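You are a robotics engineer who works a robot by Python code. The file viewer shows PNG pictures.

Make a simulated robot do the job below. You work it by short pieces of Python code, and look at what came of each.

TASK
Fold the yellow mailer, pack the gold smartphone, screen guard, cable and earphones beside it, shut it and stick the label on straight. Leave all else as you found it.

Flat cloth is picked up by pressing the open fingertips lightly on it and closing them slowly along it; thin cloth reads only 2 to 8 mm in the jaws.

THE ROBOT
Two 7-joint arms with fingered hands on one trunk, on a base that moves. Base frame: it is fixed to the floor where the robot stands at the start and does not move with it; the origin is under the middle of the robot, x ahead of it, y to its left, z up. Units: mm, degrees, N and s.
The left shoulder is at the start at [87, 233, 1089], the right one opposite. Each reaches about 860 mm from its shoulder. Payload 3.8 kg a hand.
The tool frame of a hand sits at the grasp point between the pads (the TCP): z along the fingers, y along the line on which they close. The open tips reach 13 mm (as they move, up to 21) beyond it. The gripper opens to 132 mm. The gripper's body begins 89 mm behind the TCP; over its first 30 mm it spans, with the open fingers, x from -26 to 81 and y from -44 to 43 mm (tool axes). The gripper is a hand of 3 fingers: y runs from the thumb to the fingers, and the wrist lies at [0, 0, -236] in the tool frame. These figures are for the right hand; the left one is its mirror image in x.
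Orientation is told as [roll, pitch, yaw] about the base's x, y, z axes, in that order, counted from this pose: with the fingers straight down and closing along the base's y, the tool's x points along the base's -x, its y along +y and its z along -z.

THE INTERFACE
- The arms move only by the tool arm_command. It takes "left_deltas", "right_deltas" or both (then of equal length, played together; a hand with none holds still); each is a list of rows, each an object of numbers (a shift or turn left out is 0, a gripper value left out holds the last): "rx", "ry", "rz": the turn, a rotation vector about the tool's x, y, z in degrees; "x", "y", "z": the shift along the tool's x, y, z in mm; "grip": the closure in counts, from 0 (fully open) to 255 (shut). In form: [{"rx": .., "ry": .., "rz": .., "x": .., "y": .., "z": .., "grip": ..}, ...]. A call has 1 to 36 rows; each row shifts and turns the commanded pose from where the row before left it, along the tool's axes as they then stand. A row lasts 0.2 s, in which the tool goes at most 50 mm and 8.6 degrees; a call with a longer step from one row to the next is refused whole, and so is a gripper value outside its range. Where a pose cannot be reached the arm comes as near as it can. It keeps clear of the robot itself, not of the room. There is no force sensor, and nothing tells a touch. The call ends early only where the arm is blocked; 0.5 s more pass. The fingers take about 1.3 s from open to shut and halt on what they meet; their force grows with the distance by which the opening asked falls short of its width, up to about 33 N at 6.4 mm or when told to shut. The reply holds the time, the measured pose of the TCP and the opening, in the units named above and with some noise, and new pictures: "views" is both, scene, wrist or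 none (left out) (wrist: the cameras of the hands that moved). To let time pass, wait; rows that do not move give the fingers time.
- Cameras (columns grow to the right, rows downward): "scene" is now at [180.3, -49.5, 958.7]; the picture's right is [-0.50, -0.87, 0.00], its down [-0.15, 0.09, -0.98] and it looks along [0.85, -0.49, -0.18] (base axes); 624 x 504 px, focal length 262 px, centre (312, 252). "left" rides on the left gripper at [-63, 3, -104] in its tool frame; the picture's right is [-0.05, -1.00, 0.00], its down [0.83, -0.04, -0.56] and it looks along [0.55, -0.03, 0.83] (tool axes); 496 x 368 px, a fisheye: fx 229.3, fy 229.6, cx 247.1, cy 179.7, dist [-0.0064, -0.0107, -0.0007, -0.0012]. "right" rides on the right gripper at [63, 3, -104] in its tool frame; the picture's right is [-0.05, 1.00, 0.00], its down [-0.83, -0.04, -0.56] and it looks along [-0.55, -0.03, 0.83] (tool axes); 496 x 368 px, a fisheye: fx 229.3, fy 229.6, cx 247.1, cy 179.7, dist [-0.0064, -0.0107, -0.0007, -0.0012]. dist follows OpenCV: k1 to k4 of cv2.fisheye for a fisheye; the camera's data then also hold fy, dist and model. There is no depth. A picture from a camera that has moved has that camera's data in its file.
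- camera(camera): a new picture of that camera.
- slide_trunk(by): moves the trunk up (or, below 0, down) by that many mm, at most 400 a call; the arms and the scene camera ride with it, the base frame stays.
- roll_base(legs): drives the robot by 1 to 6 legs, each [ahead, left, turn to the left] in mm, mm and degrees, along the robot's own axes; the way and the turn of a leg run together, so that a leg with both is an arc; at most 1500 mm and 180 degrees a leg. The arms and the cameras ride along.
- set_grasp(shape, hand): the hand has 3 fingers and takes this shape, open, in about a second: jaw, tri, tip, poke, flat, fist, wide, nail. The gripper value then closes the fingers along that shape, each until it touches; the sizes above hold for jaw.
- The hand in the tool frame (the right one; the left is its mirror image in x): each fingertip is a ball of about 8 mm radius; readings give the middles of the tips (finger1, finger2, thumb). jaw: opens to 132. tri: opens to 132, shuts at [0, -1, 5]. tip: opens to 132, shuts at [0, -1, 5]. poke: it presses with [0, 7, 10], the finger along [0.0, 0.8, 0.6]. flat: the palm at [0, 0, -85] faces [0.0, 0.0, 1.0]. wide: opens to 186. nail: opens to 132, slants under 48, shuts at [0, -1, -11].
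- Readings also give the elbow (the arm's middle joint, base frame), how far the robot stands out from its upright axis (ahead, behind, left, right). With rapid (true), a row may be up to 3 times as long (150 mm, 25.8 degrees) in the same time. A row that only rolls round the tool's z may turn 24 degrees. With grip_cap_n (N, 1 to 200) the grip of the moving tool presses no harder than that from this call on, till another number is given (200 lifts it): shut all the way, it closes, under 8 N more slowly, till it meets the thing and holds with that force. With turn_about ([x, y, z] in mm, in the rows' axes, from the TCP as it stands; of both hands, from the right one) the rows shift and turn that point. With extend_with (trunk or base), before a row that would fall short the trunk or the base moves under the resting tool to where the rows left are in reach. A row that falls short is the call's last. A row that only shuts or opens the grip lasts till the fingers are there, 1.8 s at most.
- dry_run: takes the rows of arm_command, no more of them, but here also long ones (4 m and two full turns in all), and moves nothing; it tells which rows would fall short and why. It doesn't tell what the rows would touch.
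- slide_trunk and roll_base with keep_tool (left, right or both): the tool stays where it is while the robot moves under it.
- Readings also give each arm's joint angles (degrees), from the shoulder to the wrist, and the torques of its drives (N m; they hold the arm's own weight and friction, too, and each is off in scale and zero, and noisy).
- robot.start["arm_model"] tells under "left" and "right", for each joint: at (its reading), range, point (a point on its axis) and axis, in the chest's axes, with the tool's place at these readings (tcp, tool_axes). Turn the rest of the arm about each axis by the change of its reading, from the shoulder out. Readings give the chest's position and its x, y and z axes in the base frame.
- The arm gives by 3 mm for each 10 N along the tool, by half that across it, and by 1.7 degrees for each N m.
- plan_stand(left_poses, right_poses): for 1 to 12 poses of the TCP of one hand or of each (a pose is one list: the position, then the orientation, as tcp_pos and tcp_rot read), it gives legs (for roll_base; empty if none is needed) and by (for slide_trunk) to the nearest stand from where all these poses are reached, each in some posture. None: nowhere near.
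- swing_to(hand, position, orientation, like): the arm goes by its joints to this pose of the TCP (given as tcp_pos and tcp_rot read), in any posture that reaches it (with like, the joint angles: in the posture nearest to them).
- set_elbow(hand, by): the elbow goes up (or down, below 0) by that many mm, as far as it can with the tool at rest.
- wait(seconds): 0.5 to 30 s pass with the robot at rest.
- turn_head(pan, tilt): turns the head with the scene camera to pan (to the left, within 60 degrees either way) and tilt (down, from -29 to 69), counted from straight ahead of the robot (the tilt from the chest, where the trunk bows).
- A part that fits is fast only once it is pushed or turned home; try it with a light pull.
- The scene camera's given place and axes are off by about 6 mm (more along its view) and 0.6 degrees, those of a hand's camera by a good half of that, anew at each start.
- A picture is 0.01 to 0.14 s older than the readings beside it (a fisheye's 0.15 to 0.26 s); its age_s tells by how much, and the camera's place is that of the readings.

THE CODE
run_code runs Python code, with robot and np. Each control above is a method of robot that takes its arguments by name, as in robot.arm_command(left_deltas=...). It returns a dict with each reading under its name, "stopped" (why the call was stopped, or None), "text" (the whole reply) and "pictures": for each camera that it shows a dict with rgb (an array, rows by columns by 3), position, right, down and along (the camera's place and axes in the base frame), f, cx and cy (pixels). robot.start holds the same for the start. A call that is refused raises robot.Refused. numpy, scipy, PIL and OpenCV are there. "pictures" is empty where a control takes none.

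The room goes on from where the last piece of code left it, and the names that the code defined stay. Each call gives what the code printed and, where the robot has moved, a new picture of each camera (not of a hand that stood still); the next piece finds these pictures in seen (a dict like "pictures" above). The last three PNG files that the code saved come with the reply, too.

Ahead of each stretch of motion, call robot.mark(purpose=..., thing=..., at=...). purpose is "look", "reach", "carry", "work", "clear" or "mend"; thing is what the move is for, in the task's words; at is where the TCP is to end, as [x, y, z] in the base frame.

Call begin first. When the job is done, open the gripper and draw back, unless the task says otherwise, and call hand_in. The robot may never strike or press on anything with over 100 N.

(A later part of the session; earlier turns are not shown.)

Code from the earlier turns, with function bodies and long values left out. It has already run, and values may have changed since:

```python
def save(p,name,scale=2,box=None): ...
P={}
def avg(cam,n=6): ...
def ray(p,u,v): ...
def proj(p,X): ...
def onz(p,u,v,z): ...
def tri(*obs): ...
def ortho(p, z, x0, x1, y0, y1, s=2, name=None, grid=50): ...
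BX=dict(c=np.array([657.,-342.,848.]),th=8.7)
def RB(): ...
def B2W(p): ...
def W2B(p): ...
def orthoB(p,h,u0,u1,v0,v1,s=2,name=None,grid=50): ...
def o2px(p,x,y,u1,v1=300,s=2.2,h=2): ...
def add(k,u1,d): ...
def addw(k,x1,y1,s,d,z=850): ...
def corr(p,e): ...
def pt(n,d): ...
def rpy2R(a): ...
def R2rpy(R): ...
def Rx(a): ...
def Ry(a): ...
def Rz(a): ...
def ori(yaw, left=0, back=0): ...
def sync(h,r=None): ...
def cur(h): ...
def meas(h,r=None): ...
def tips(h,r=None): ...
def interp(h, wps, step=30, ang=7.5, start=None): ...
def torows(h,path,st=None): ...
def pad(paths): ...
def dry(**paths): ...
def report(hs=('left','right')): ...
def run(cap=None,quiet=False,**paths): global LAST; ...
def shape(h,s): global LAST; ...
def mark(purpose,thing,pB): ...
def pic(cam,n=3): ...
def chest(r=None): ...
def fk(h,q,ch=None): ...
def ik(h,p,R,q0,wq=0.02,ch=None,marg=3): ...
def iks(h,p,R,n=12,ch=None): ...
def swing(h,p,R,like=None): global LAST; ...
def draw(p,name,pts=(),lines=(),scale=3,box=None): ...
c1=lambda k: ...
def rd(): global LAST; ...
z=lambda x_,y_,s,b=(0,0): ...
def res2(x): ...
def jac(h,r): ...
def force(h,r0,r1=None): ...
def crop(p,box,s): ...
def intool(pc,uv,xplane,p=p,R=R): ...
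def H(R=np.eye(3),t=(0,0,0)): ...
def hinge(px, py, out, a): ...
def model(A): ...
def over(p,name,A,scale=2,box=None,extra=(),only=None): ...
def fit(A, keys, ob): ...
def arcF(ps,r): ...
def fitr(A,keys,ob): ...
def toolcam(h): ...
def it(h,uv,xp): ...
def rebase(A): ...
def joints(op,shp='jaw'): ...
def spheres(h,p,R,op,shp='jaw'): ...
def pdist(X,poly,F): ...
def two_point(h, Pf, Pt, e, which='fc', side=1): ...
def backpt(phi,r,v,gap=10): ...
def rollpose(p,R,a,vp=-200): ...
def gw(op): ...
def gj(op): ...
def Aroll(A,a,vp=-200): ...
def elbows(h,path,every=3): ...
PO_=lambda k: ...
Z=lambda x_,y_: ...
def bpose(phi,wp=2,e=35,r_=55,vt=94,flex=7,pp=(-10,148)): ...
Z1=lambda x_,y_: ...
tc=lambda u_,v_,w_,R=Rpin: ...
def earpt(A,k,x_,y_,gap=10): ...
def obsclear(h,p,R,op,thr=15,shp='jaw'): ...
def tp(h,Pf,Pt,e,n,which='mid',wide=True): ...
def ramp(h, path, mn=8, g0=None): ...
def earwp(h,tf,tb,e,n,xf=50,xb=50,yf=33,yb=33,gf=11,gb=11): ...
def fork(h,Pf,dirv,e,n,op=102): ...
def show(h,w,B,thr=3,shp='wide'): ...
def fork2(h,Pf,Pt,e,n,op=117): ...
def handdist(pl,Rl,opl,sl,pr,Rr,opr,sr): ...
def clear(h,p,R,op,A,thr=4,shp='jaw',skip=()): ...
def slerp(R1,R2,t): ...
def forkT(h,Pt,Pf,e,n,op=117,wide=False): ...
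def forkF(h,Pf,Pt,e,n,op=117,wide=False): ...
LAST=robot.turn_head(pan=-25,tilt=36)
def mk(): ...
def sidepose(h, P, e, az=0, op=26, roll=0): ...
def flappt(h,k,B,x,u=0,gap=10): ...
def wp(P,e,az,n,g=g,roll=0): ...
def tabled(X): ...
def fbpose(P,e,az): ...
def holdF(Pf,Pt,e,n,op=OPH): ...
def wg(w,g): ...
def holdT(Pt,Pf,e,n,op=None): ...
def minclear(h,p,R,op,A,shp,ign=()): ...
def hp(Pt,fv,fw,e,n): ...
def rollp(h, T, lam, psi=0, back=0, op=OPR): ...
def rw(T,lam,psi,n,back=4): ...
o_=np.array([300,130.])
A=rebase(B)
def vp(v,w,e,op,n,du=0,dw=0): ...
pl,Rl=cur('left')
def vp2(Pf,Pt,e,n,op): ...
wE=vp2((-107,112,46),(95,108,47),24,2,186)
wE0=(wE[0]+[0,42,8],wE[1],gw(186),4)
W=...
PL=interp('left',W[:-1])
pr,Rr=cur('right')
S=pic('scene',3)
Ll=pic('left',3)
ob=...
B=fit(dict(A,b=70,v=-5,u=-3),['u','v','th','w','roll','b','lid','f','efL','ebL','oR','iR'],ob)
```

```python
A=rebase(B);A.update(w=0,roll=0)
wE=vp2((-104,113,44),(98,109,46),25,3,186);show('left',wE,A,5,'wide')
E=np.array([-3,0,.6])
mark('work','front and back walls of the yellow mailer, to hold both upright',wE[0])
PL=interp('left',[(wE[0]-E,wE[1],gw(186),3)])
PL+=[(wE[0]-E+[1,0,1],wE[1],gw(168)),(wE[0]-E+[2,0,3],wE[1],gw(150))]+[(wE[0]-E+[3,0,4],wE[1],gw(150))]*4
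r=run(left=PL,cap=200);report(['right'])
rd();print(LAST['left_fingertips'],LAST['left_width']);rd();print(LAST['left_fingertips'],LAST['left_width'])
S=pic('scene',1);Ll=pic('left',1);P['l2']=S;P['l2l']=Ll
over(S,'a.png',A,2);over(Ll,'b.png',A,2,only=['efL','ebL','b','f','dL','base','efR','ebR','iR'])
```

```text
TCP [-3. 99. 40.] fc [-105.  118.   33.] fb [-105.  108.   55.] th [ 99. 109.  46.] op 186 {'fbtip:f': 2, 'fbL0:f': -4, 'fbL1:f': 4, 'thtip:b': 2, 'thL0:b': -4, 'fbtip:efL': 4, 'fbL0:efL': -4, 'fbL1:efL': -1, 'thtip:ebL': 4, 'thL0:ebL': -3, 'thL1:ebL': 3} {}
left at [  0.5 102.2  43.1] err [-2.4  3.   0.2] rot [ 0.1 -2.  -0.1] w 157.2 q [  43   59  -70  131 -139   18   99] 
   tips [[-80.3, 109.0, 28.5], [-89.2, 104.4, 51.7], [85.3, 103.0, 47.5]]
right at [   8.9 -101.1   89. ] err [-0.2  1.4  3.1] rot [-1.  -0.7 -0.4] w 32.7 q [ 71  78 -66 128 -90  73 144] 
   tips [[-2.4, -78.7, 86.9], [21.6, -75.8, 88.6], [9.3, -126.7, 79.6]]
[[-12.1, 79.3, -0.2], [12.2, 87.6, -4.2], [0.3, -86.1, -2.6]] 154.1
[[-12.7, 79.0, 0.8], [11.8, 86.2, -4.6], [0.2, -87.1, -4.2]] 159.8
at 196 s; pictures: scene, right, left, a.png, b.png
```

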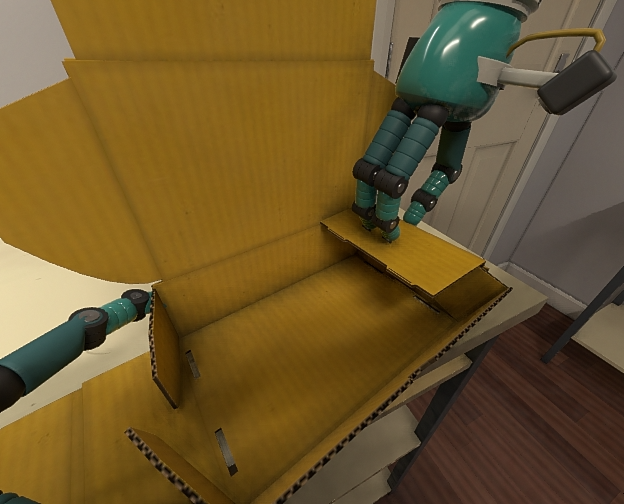

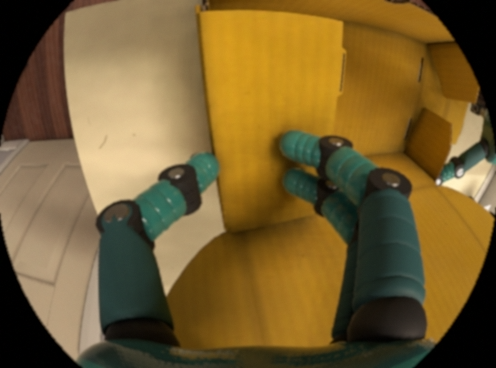

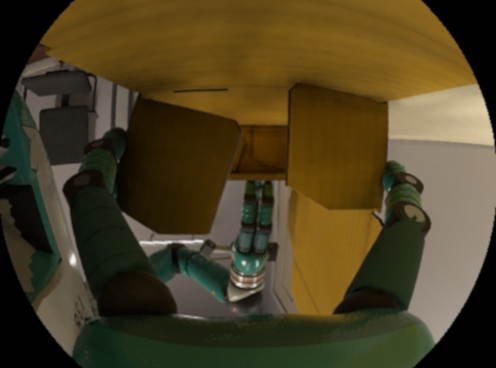

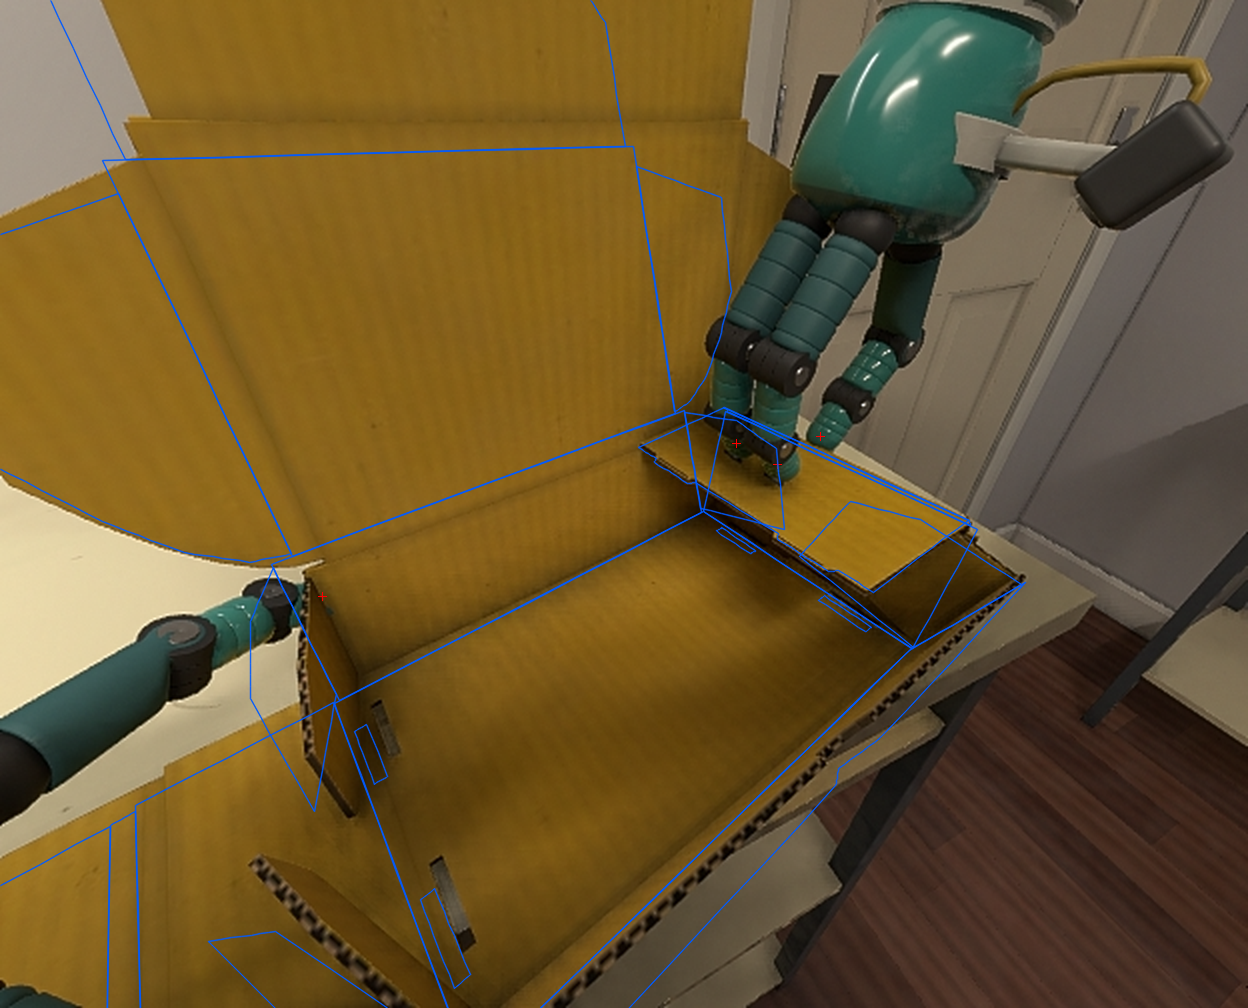

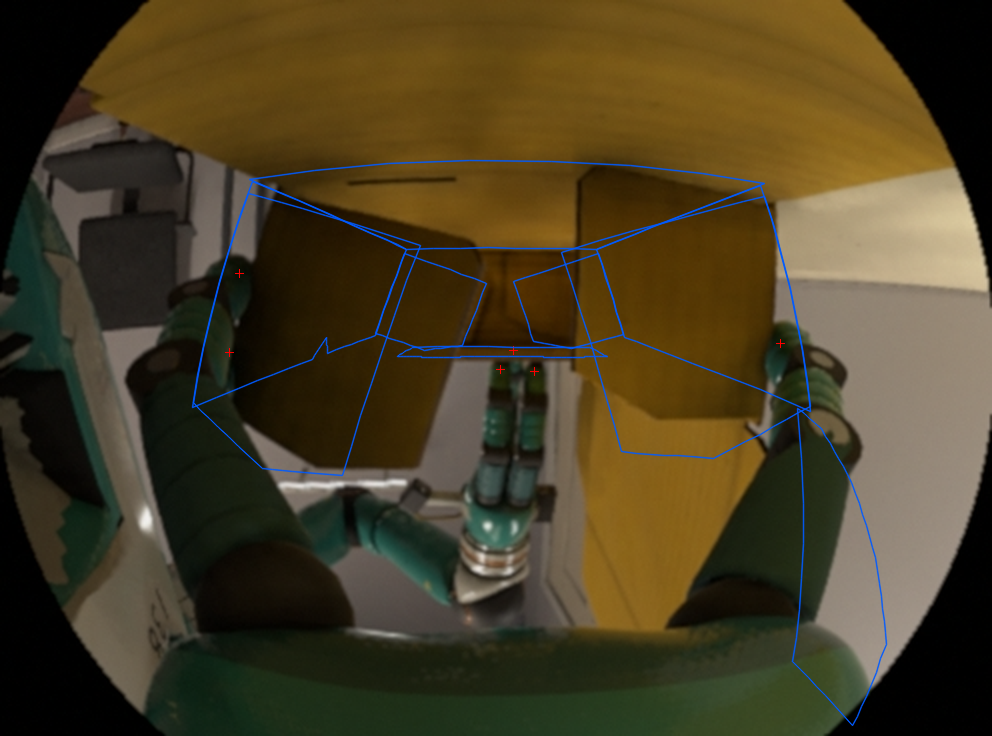

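```python
pr,Rr=cur('right');pl,Rl=cur('left')
mark('mend','right inner wall of the yellow mailer, to free the front ear',pr+[0,0,10])
r=run(right=interp('right',[(pr+[0,-2,10],Rr,None,2)]));report(['left']);print(LAST['left_fingertips'])
S=pic('scene',1);Ll=pic('left',1);P['l3']=S;P['l3l']=Ll
over(S,'a.png',dict(A,b=91,f=80,th=-2.5,u=5),2);save(Ll,'b.png',2)
```

```text
right at [   8.2 -102.6   94.7] err [-1.   2.  -1.2] rot [-1.1 -0.5 -0.2] w 34.6 q [ 72  78 -65 128 -89  74 144] 
   tips [[-3.4, -74.7, 93.4], [21.3, -79.9, 94.5], [8.3, -124.9, 87.4]]
left at [ 1.2 99.1 46. ] err [-1.6 -0.1  3.1] rot [ 0.  -1.3 -0.1] w 132.3 q [  44   59  -70  131 -139   18  100] 
   tips [[-72.9, 101.2, 30.9], [-72.0, 91.0, 51.7], [84.9, 97.4, 48.7]]
[[-11.7, 74.6, 4.9], [11.4, 72.8, 5.3], [-0.1, -83.7, -0.1]]
at 196 s; pictures: scene, right, left, a.png, b.png
```

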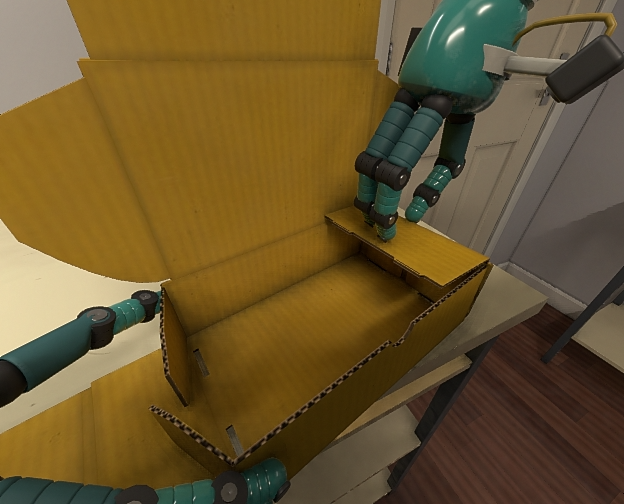

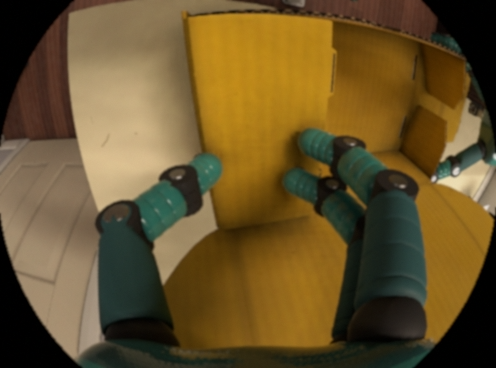

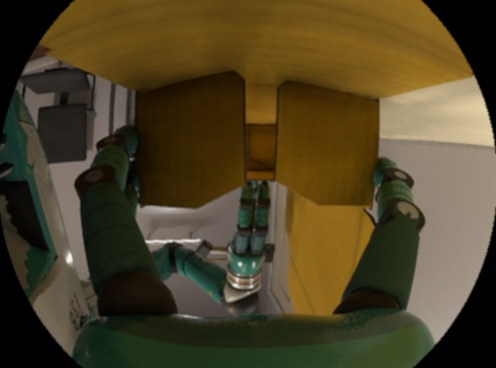

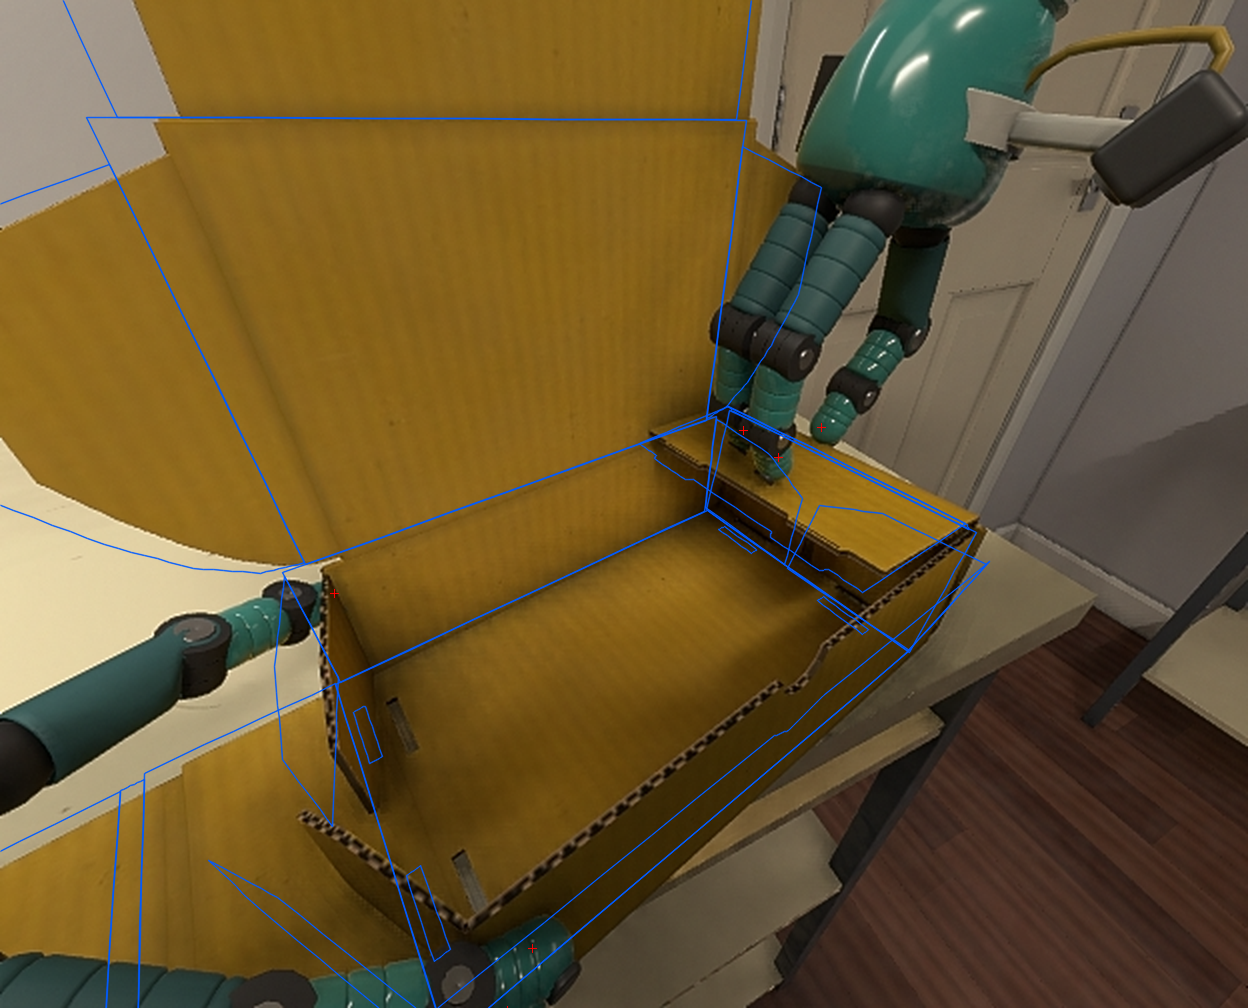

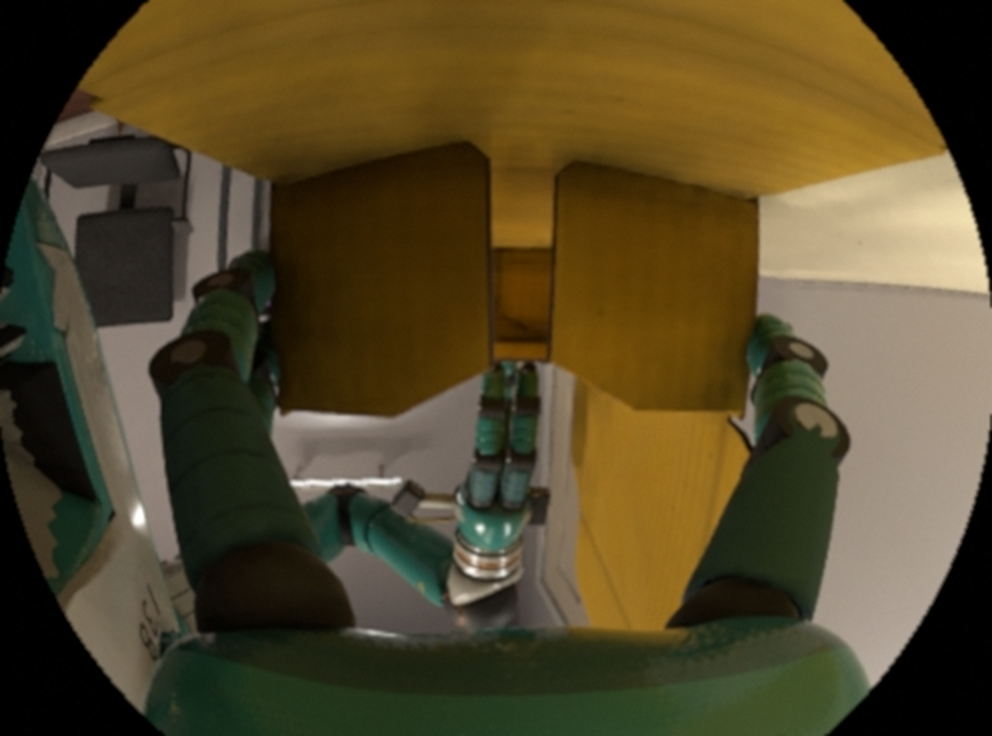

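```python
rd();report();print(LAST['left_fingertips'])
S=pic('scene',3);Ll=pic('left',3);Rr_=pic('right',3);P['l4']=S;P['l4l']=Ll;P['l4r']=Rr_
ob=[(S,'base',(-24,109.7),np.array([459,853])/2),(S,'base',(52,109.7),np.array([392,700])/2),(S,'base',(24,109.7),np.array([412,752])/2),(S,'lid',(140,105.5),np.array([155,123])/2),(S,'lid',(140,-105.5),np.array([754,120])/2),(S,'lid',(0,105.5),np.array([341,561])/2),(S,'oL',(70.5,-72),np.array([182,764])/2),
(S,'iR',(66.7,-66.4),np.array([880,572])/2),(S,'iR',(66.7,66.4),np.array([649,432])/2),(S,'iR',(0,-68.5),np.array([977,518])/2),(S,'f',(69.7,113.3),np.array([976,528])/2),(S,'f',(69.7,-113.3),np.array([468,922])/2),(S,'efL',(67.5,51),np.array([304,816])/2),(S,'ebL',(67.5,-51),np.array([332,750])/2),
(Ll,'base',(71.5,115.5),np.array([757,198])/2),(Ll,'base',(-71.5,115.5),np.array([274,184])/2),(Ll,'b',(69.7,113.3),np.array([742,415])/2),(Ll,'f',(69.7,-113.3),np.array([282,413])/2)]
B=fit(dict(A,b=91,f=91,v=-10,u=5,th=-2),['u','v','th','w','roll','b','lid','f','efL','ebL','oR','iR'],ob)
over(S,'a.png',B,2);over(Rr_,'b.png',B,2,only=['oR','sR','iR','f']);save(Ll,'c.png',6,(200,90,320,210))
```

```text
left at [ 1.2 99.4 45. ] err [-1.6  0.2  2.1] rot [ 0.  -1.4  0.3] w 133.9 q [  43   59  -70  131 -139   18  100] 
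   tips [[-74.2, 102.2, 30.4], [-74.7, 91.5, 51.5], [82.8, 96.9, 47.0]]
right at [   8.5 -103.2   95. ] err [-0.7  1.3 -0.9] rot [-1.  -0.5  0. ] w 33.1 q [ 72  78 -65 128 -89  74 144] 
   tips [[-3.2, -78.4, 92.8], [21.1, -78.0, 94.2], [9.4, -126.7, 87.0]]
[[-11.6, 75.9, 3.6], [12.0, 75.5, 4.3], [-0.2, -81.6, 1.5]]
{'u': 2.5, 'v': -14.0, 'th': -1.3, 'w': 0.0, 'roll': 0.1, 'b': 91.8, 'lid': -2.7, 'f': 91.0, 'efL': 64.8, 'ebL': 75.7, 'oR': 87.0, 'iR': 35.3} res [-0.3  0.  -0.3 -0.2  0.2 -2.   0.4 -3.6 -0.1 -0.2  0.7 -1.5  0.2  0.8  1.1  0.4 -0.4 -0.1 -1.6 -1.5 -1.2 -0.4 -0.6  0.4 -3.4 -2.9 -0.1 -0.4 -4.1 -4.2 -1.5
 -3.8 -5.2 -2.  -0.6 -0.7]
at 197 s; pictures: scene, a.png, b.png, c.png
```

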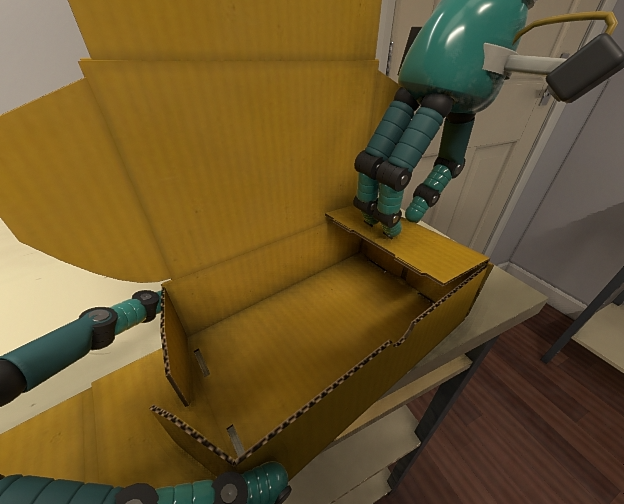

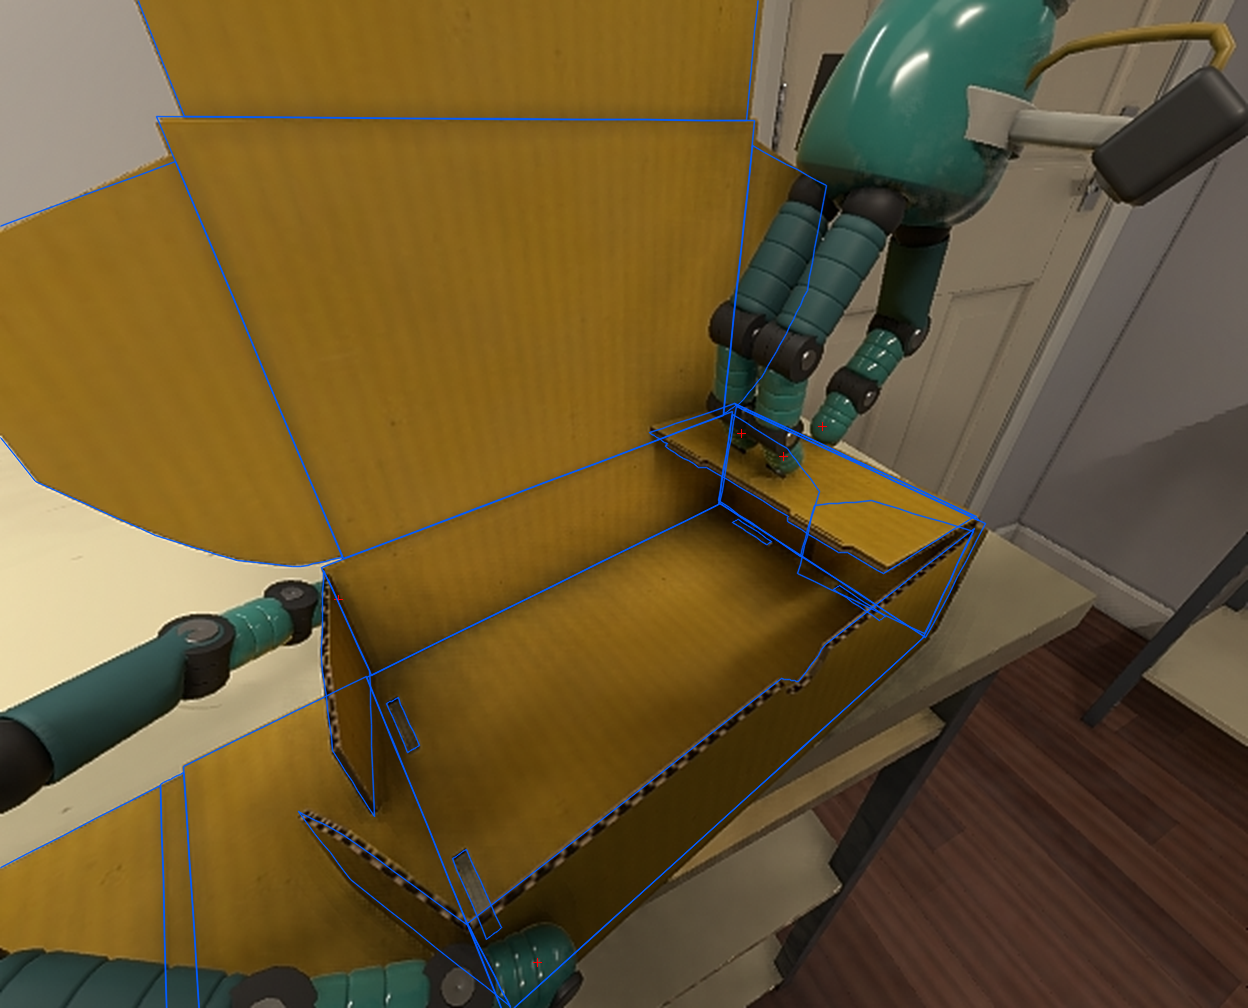

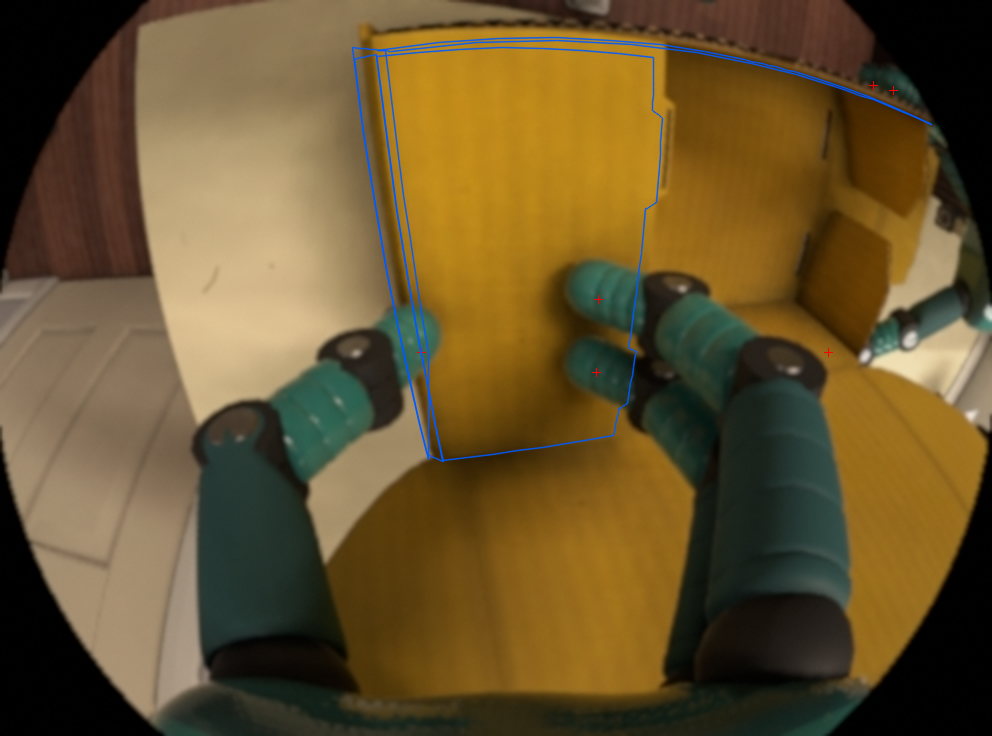

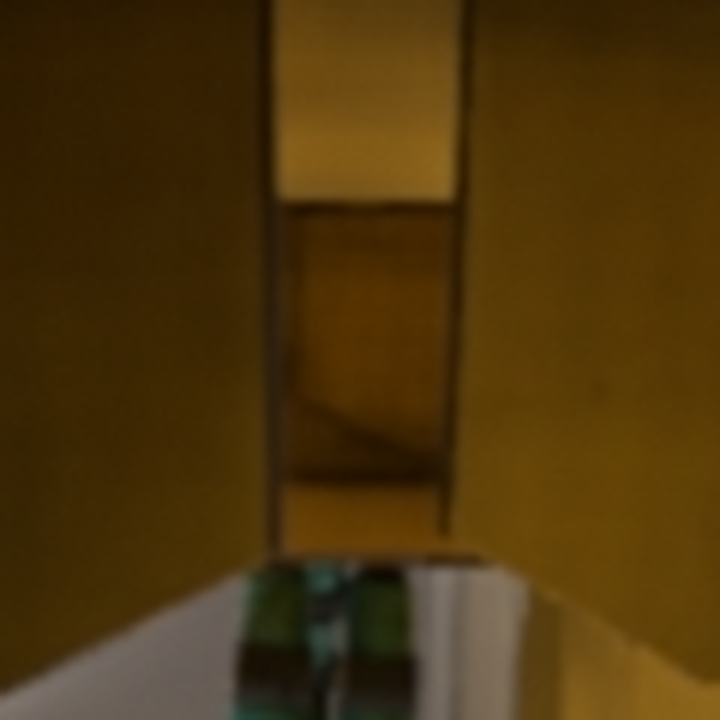

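```python
A=rebase(B);A.update(w=0,roll=0,efR=90,ebR=88);print(BX);report(['right'])
def rw(T,lam,psi,n,op,back=4): p,R=rollp('right',T,lam,psi,back,op);return (p,R,gj(op),n)
U=4
W=[rw((U,-131,83),12,3,2,44),rw((U,-131,62),12,3,3,44),rw((U,-129,52),2,3,3,44),rw((U,-128.5,44),-5,3,3,44)]
for w,(o,s,i) in zip(W,[(87,55,32),(87,62,42),(88,75,52),(88,80,60)]): show('right',w,dict(A,oR=o,sR=s,iR=i),4,'jaw')
PR=interp('right',W);dry(right=PR);elbows('right',PR,3)
mark('work','right inner wall of the yellow mailer',PR[-1][0])
r=run(right=PR[:5],cap=200);report(['left'])
S=pic('scene',2);P['m1']=S;over(S,'a.png',dict(A,oR=87,sR=62,iR=42),4,(300,130,540,370),only=['f','oR','sR','iR','base'])
```

```text
{'c': array([ 558.4, -434.2,  849.3]), 'th': np.float64(19.00964441547689)}
right at [  8. -89.  95.] err [-0.7  1.3 -0.9] rot [-1.  -0.5  0. ] w 33.1 q [ 72  78 -65 128 -89  74 144] 
   tips [[-4.2, -64.5, 92.8], [20.0, -63.6, 94.2], [9.5, -112.5, 87.0]]
TCP [   2. -103.   94.] fc [-11. -73.  94.] fb [ 13. -72.  96.] th [   4. -131.   83.] op 44 {'fctip:iR': 3} {}
TCP [   2. -103.   73.] fc [-11. -73.  73.] fb [ 13. -72.  75.] th [   4. -131.   62.] op 44 {'thtip:oR': 2, 'fctip:iR': -5, 'fcL0:iR': 1, 'fbtip:iR': -4, 'fbL0:iR': 3} {}
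TCP [  2. -99.  58.] fc [-11. -70.  53.] fb [ 13. -68.  54.] th [   4. -129.   51.] op 44 {'thtip:ebR': 3, 'thtip:oR': 2, 'fctip:iR': -4, 'fcL0:iR': 3, 'fbtip:iR': -2} {}
TCP [  2. -98.  46.] fc [-11. -70.  37.] fb [ 13. -68.  39.] th [   4. -129.   44.] op 44 {'thtip:ebR': 3, 'thtip:oR': 2, 'fctip:iR': -4, 'fcL0:iR': 3, 'fbtip:iR': -2} {}
every row is in reach
right fingertips at the last pose, as now bent (base frame): [[570.0, -509.0, 881.0], [592.0, -499.0, 883.0], [599.0, -549.0, 888.0]]
0 [ 70  80 -65 127 -86  72 139] 0.0 elbow [-218. -354.  362.] wrist [ -10. -143.  326.]
3 [ 68  81 -65 126 -87  70 135] 0.0 elbow [-225. -356.  357.] wrist [ -12. -152.  310.]
6 [ 69  76 -68 128 -95  74 143] 0.0 elbow [-204. -348.  346.] wrist [ -13. -123.  297.]
9 [  72   71  -72  129 -103   81  150] 0.0 elbow [-176. -335.  336.] wrist [-15. -89. 285.]
10 [  72   69  -73  129 -105   83  152] 0.0 elbow [-168. -331.  332.] wrist [-15. -79. 281.]
right at [   0.9 -100.5   71.4] err [-1.3  2.1 -1.2] rot [-0.7 -0.5 -0.4] w 44.9 q [ 67  80 -66 127 -89  70 137] 
   tips [[-12.2, -67.8, 70.7], [11.2, -69.1, 72.9], [3.3, -130.6, 61.3]]
left at [ -4.1 112.1  45. ] err [-1.8 -1.1  2.1] rot [ 0.  -1.3  0.2] w 135.6 q [  43   59  -70  131 -139   18  100] 
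   tips [[-79.6, 113.2, 30.6], [-81.2, 103.3, 51.4], [77.5, 111.4, 46.8]]
at 198 s; pictures: scene, right, a.png
```

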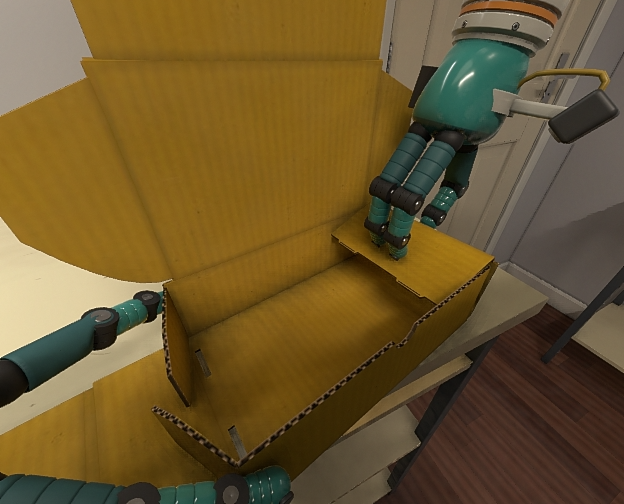

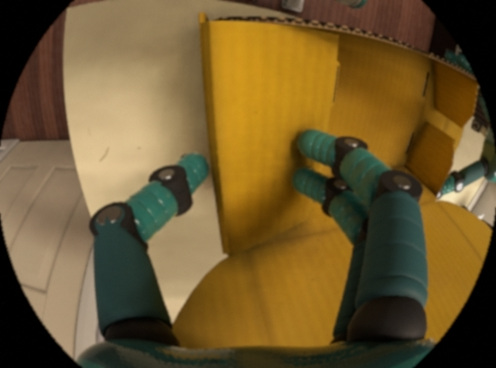

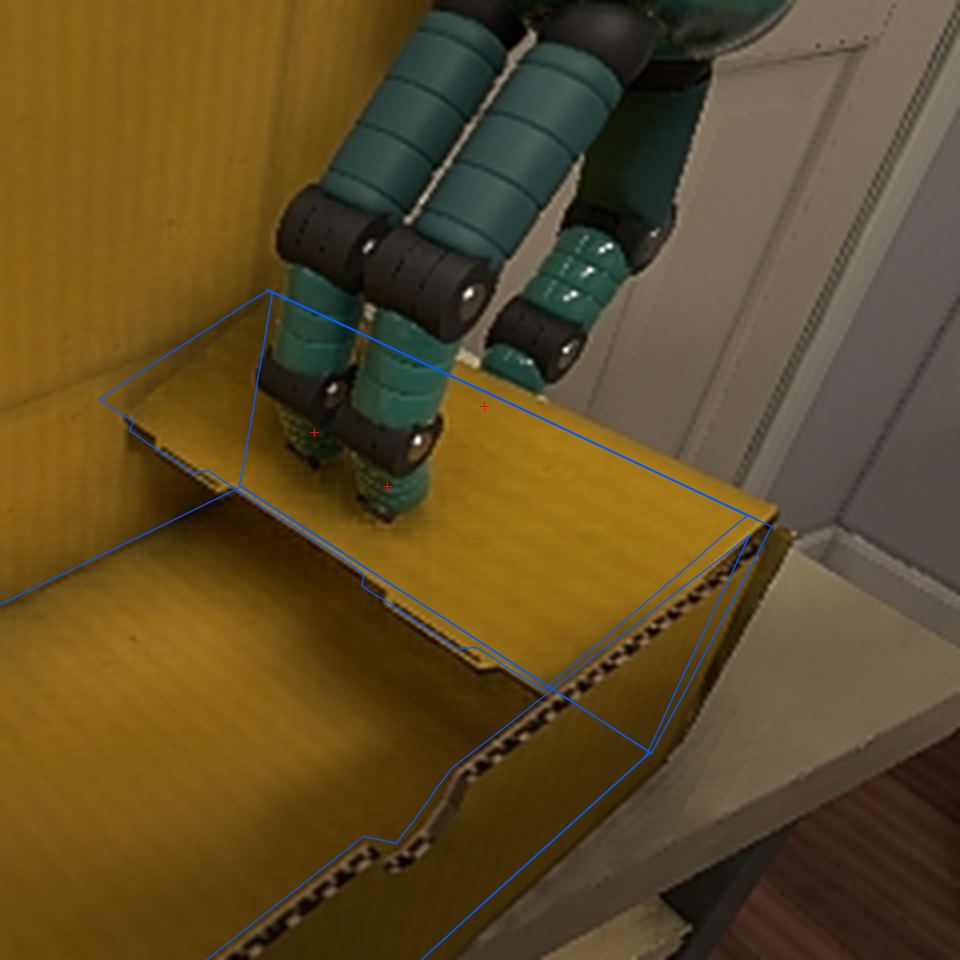

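```python
r=run(right=[(w[0]+[0,1,0],w[1],w[2]) for w in PR[5:]]);report(['left'])
S=pic('scene',2);P['m2']=S;over(S,'a.png',dict(A,oR=88,sR=80,iR=62),4,(300,130,540,370),only=['f','oR','sR','iR','base','slot2','slot3'])
```

```text
right at [ -1.  -96.1  40.8] err [-3.1  1.2 -5.1] rot [-0.8 -0.5 -0. ] w 44.3 q [  71   68  -73  130 -107   84  154] 
   tips [[-14.1, -67.1, 31.5], [9.2, -65.5, 33.1], [1.6, -127.8, 40.0]]
left at [ -4.2 111.9  44.8] err [-2.  -1.3  1.9] rot [ 0.  -1.2  0. ] w 135.7 q [  43   59  -70  131 -139   18  100] 
   tips [[-81.3, 112.9, 30.5], [-81.3, 103.4, 51.3], [77.4, 110.9, 46.5]]
at 201 s; pictures: scene, right, a.png
```

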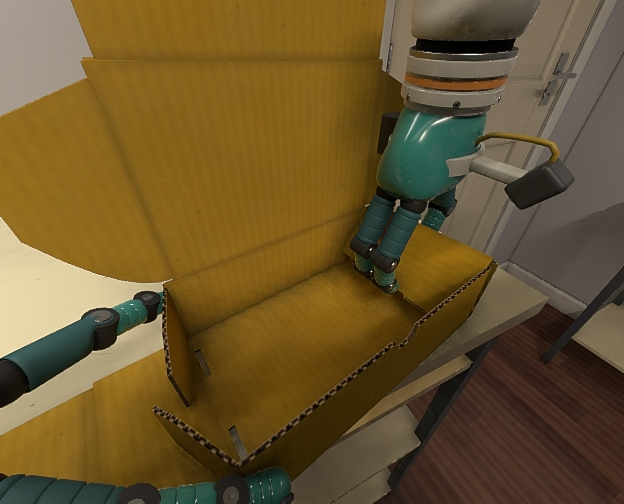

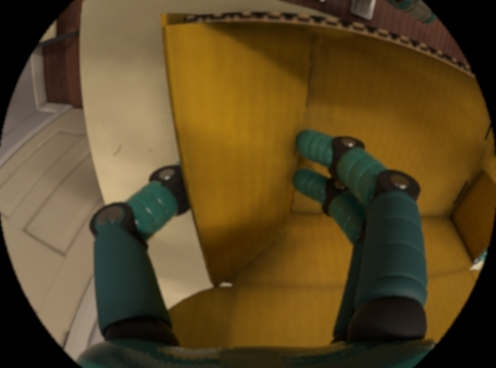

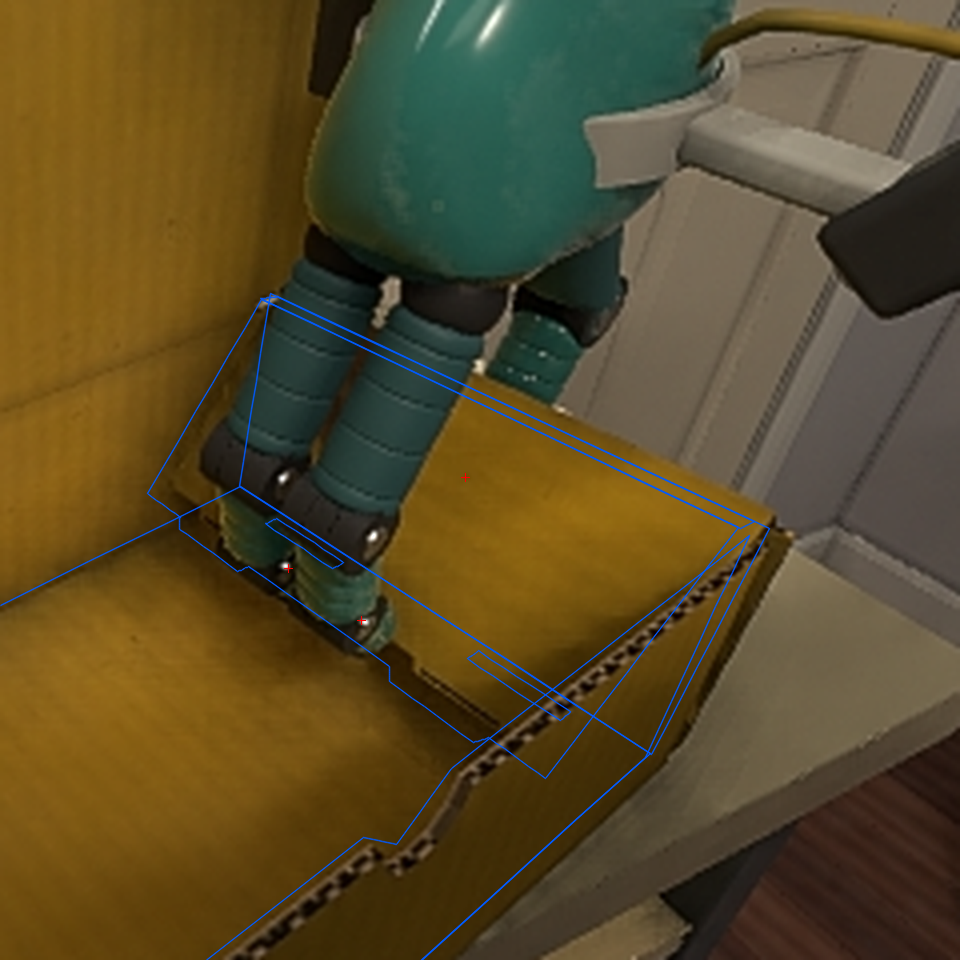

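```python
Rr_=pic('right',3);S=pic('scene',3);P['m2']=S;P['m2r']=Rr_
ob=[(S,'base',(-24,109.7),np.array([463,854])/2),(S,'base',(52,109.7),np.array([396,700])/2),(S,'f',(69.7,-113.3),np.array([478,928])/2),(S,'lid',(140,105.5),np.array([163,118])/2),(S,'lid',(140,-105.5),np.array([762,120])/2),
(S,'oR',(70.5,-72),o_+np.array([792,537])/4),(S,'iR',(0,-68.5),o_+np.array([775,518])/4),(S,'iR',(66.7,-24),o_+np.array([413,655])/4),(S,'f',(69.7,11),o_+np.array([462,775])/4),
(Rr_,'iR',(66.7,66.4),np.array([586,422])/2),(Rr_,'iR',(0,68.5),np.array([428,568])/2)]
B=fit(dict(A,oR=84,sR=75,iR=62),['u','v','th','f','b','oR','sR','iR'],ob)
over(S,'a.png',B,4,(300,130,540,370),only=['f','oR','sR','iR','base','slot2','slot3']);over(Rr_,'b.png',B,2,only=['oR','sR','iR','f','base'])
print(model(B)[0]['iR'][[0,1]].round(),model(B)[0]['oR'].round(),LAST['trunk travel left (down, up)'],LAST['chest position'])
```

```text
{'u': -3.0, 'v': -1.4, 'th': -0.4, 'f': 91.4, 'b': 91.6, 'oR': 83.8, 'sR': 83.0, 'iR': 57.8} res [ 0.5  1.3  0.4  0.6 -2.3  0.1  0.6 -1.  -0.1 -0.6  1.7 -2.6 -1.6  1.6 -1.5  0.7  1.  -0.2 -5.9 22.8  0.1  1.1]
[[ -72. -117.   74.]
 [ -70.  -69.   27.]] [[ -76. -116.    2.]
 [ -76. -124.   72.]
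 [  68. -125.   72.]
 [  68. -117.    2.]
 [ -76. -116.    2.]] [-483.0, -1.0] [194.5, -355.3, 1184.6]
at 201 s; pictures: a.png, b.png
```

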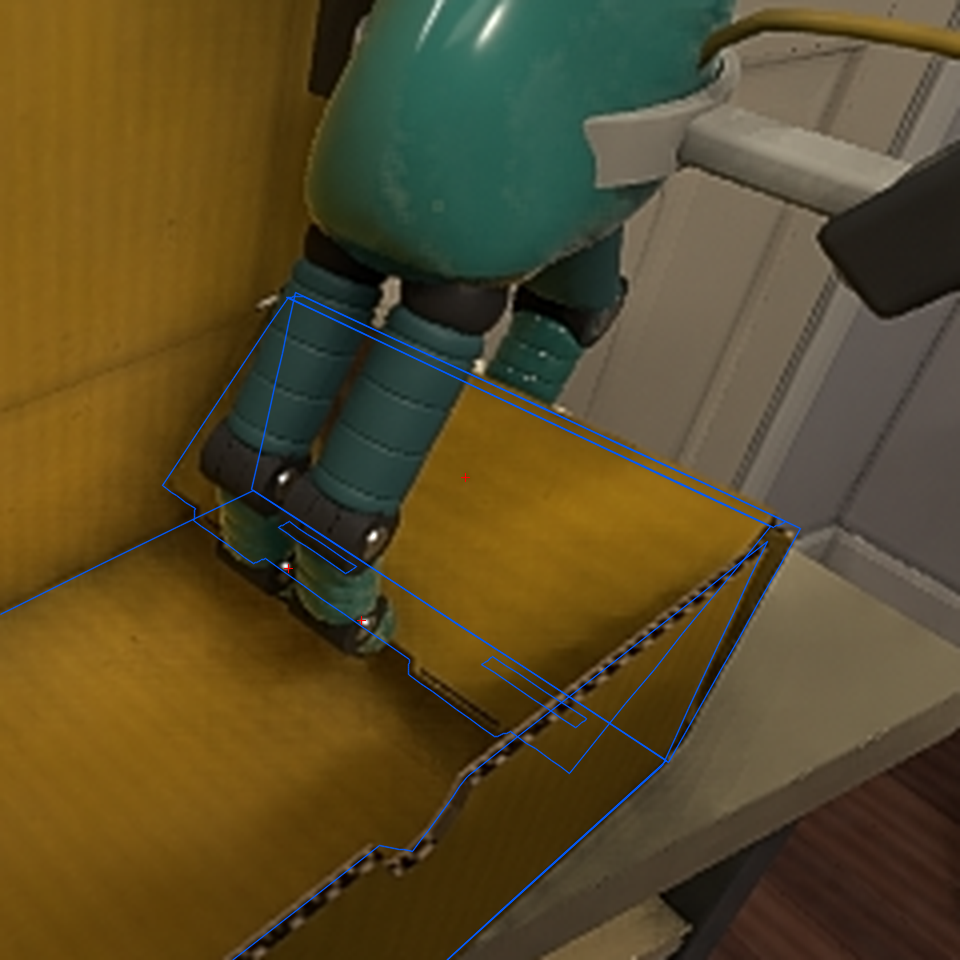

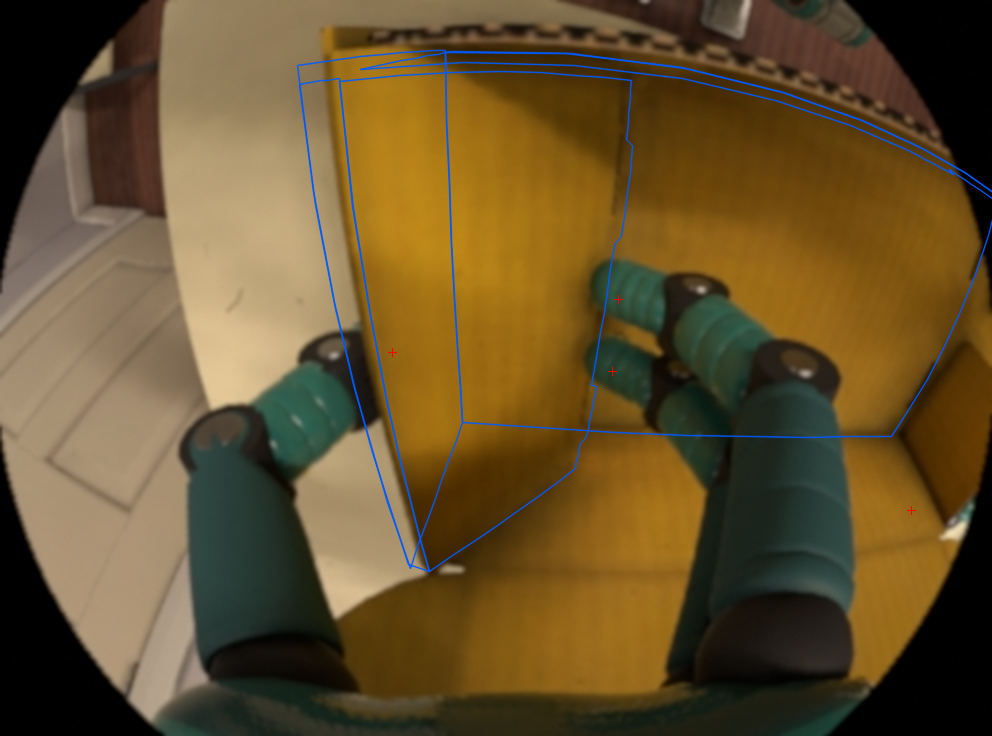

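```python
pr,Rr=cur('right')
r=run(right=[(pr+[1,0,6],Rr,gj(36)),(pr+[2,-1,12],Rr,gj(30)),(pr+[2,-2,12],Rr,gj(30)),(pr+[2,-2,12],Rr,gj(30))]);report(['left']);print(LAST['right_fingertips'])
S=pic('scene',1);P['m3']=S;over(S,'a.png',dict(B,oR=89,sR=85,iR=62),4,(300,130,540,370),only=['f','oR','sR','iR','base','slot2','slot3'])
```

```text
right at [  2.3 -99.   51. ] err [-1.8  0.3 -6.9] rot [-0.9 -0.7 -0. ] w 31.6 q [  73   69  -73  130 -105   84  153] 
   tips [[-10.4, -79.1, 43.9], [13.7, -79.3, 46.0], [3.9, -122.1, 50.2]]
left at [ -4.2 112.2  44.7] err [-2.  -1.   1.8] rot [ 0.  -1.2  0.1] w 135.8 q [  43   59  -70  131 -139   18  100] 
   tips [[-81.3, 113.1, 30.4], [-83.2, 103.6, 51.4], [77.4, 111.4, 46.4]]
[[12.1, 21.2, 4.0], [-12.1, 19.5, 4.0], [-0.1, -22.9, 3.2]]
at 203 s; pictures: scene, right, a.png
```

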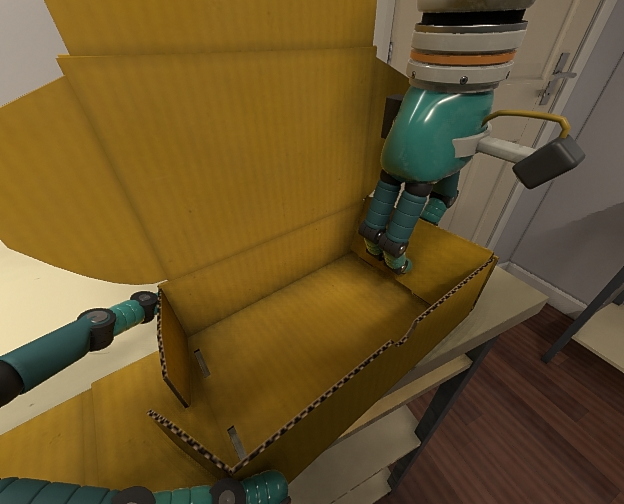

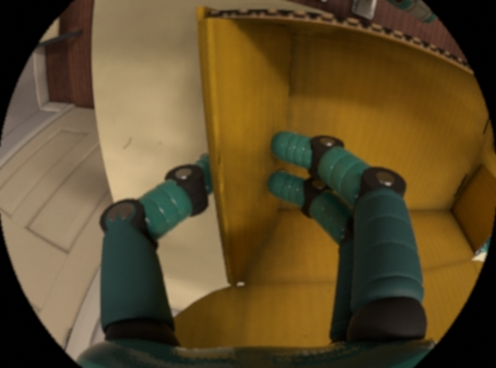

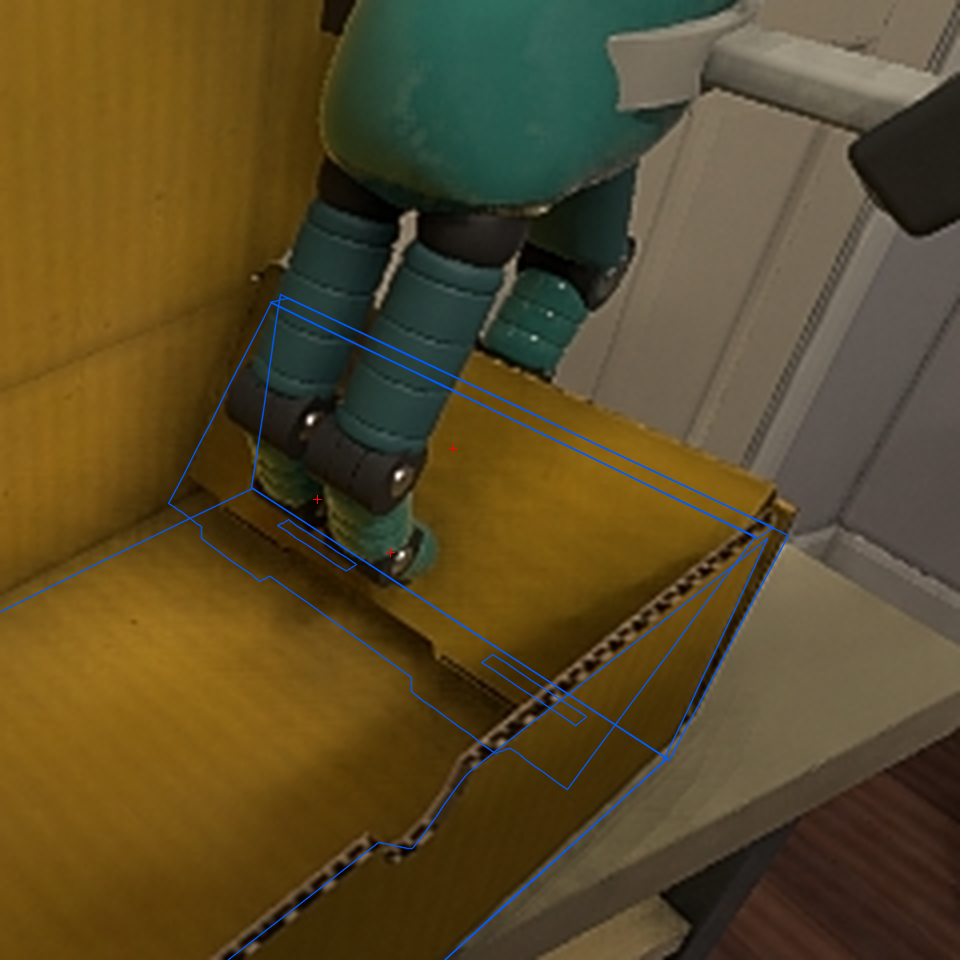

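```python
pr,Rr=cur('right')
path=[(pr+[0,-5,-4],Rr,gj(23)),(pr+[0,-9,-8],Rr,gj(16)),(pr+[0,-10,-9],Rr,gj(16)),(pr+[0,-10,-9],Rr,gj(16))]
r=run(right=path);report(['left']);print(LAST['right_fingertips'])
S=pic('scene',1);P['m4']=S;over(S,'a.png',dict(B,oR=89,sR=85,iR=82),4,(300,130,540,370),only=['f','oR','sR','iR','base','slot2','slot3'])
```

```text
right at [   2.  -109.1   42.9] err [-2.1  0.2 -6. ] rot [-0.9 -0.7 -0.1] w 17.4 q [  72   70  -73  130 -106   83  152] 
   tips [[-10.5, -96.6, 35.8], [14.1, -97.2, 38.2], [3.2, -121.9, 43.1]]
left at [ -4.2 112.6  44.6] err [-2.  -0.7  1.7] rot [ 0.  -1.1  0.1] w 136.2 q [  44   59  -70  131 -139   18  100] 
   tips [[-81.3, 113.6, 30.3], [-83.2, 104.0, 51.3], [77.4, 111.6, 46.2]]
[[12.3, 13.7, 4.7], [-12.3, 11.7, 4.5], [-0.4, -12.8, 1.2]]
at 204 s; pictures: scene, right, a.png
```

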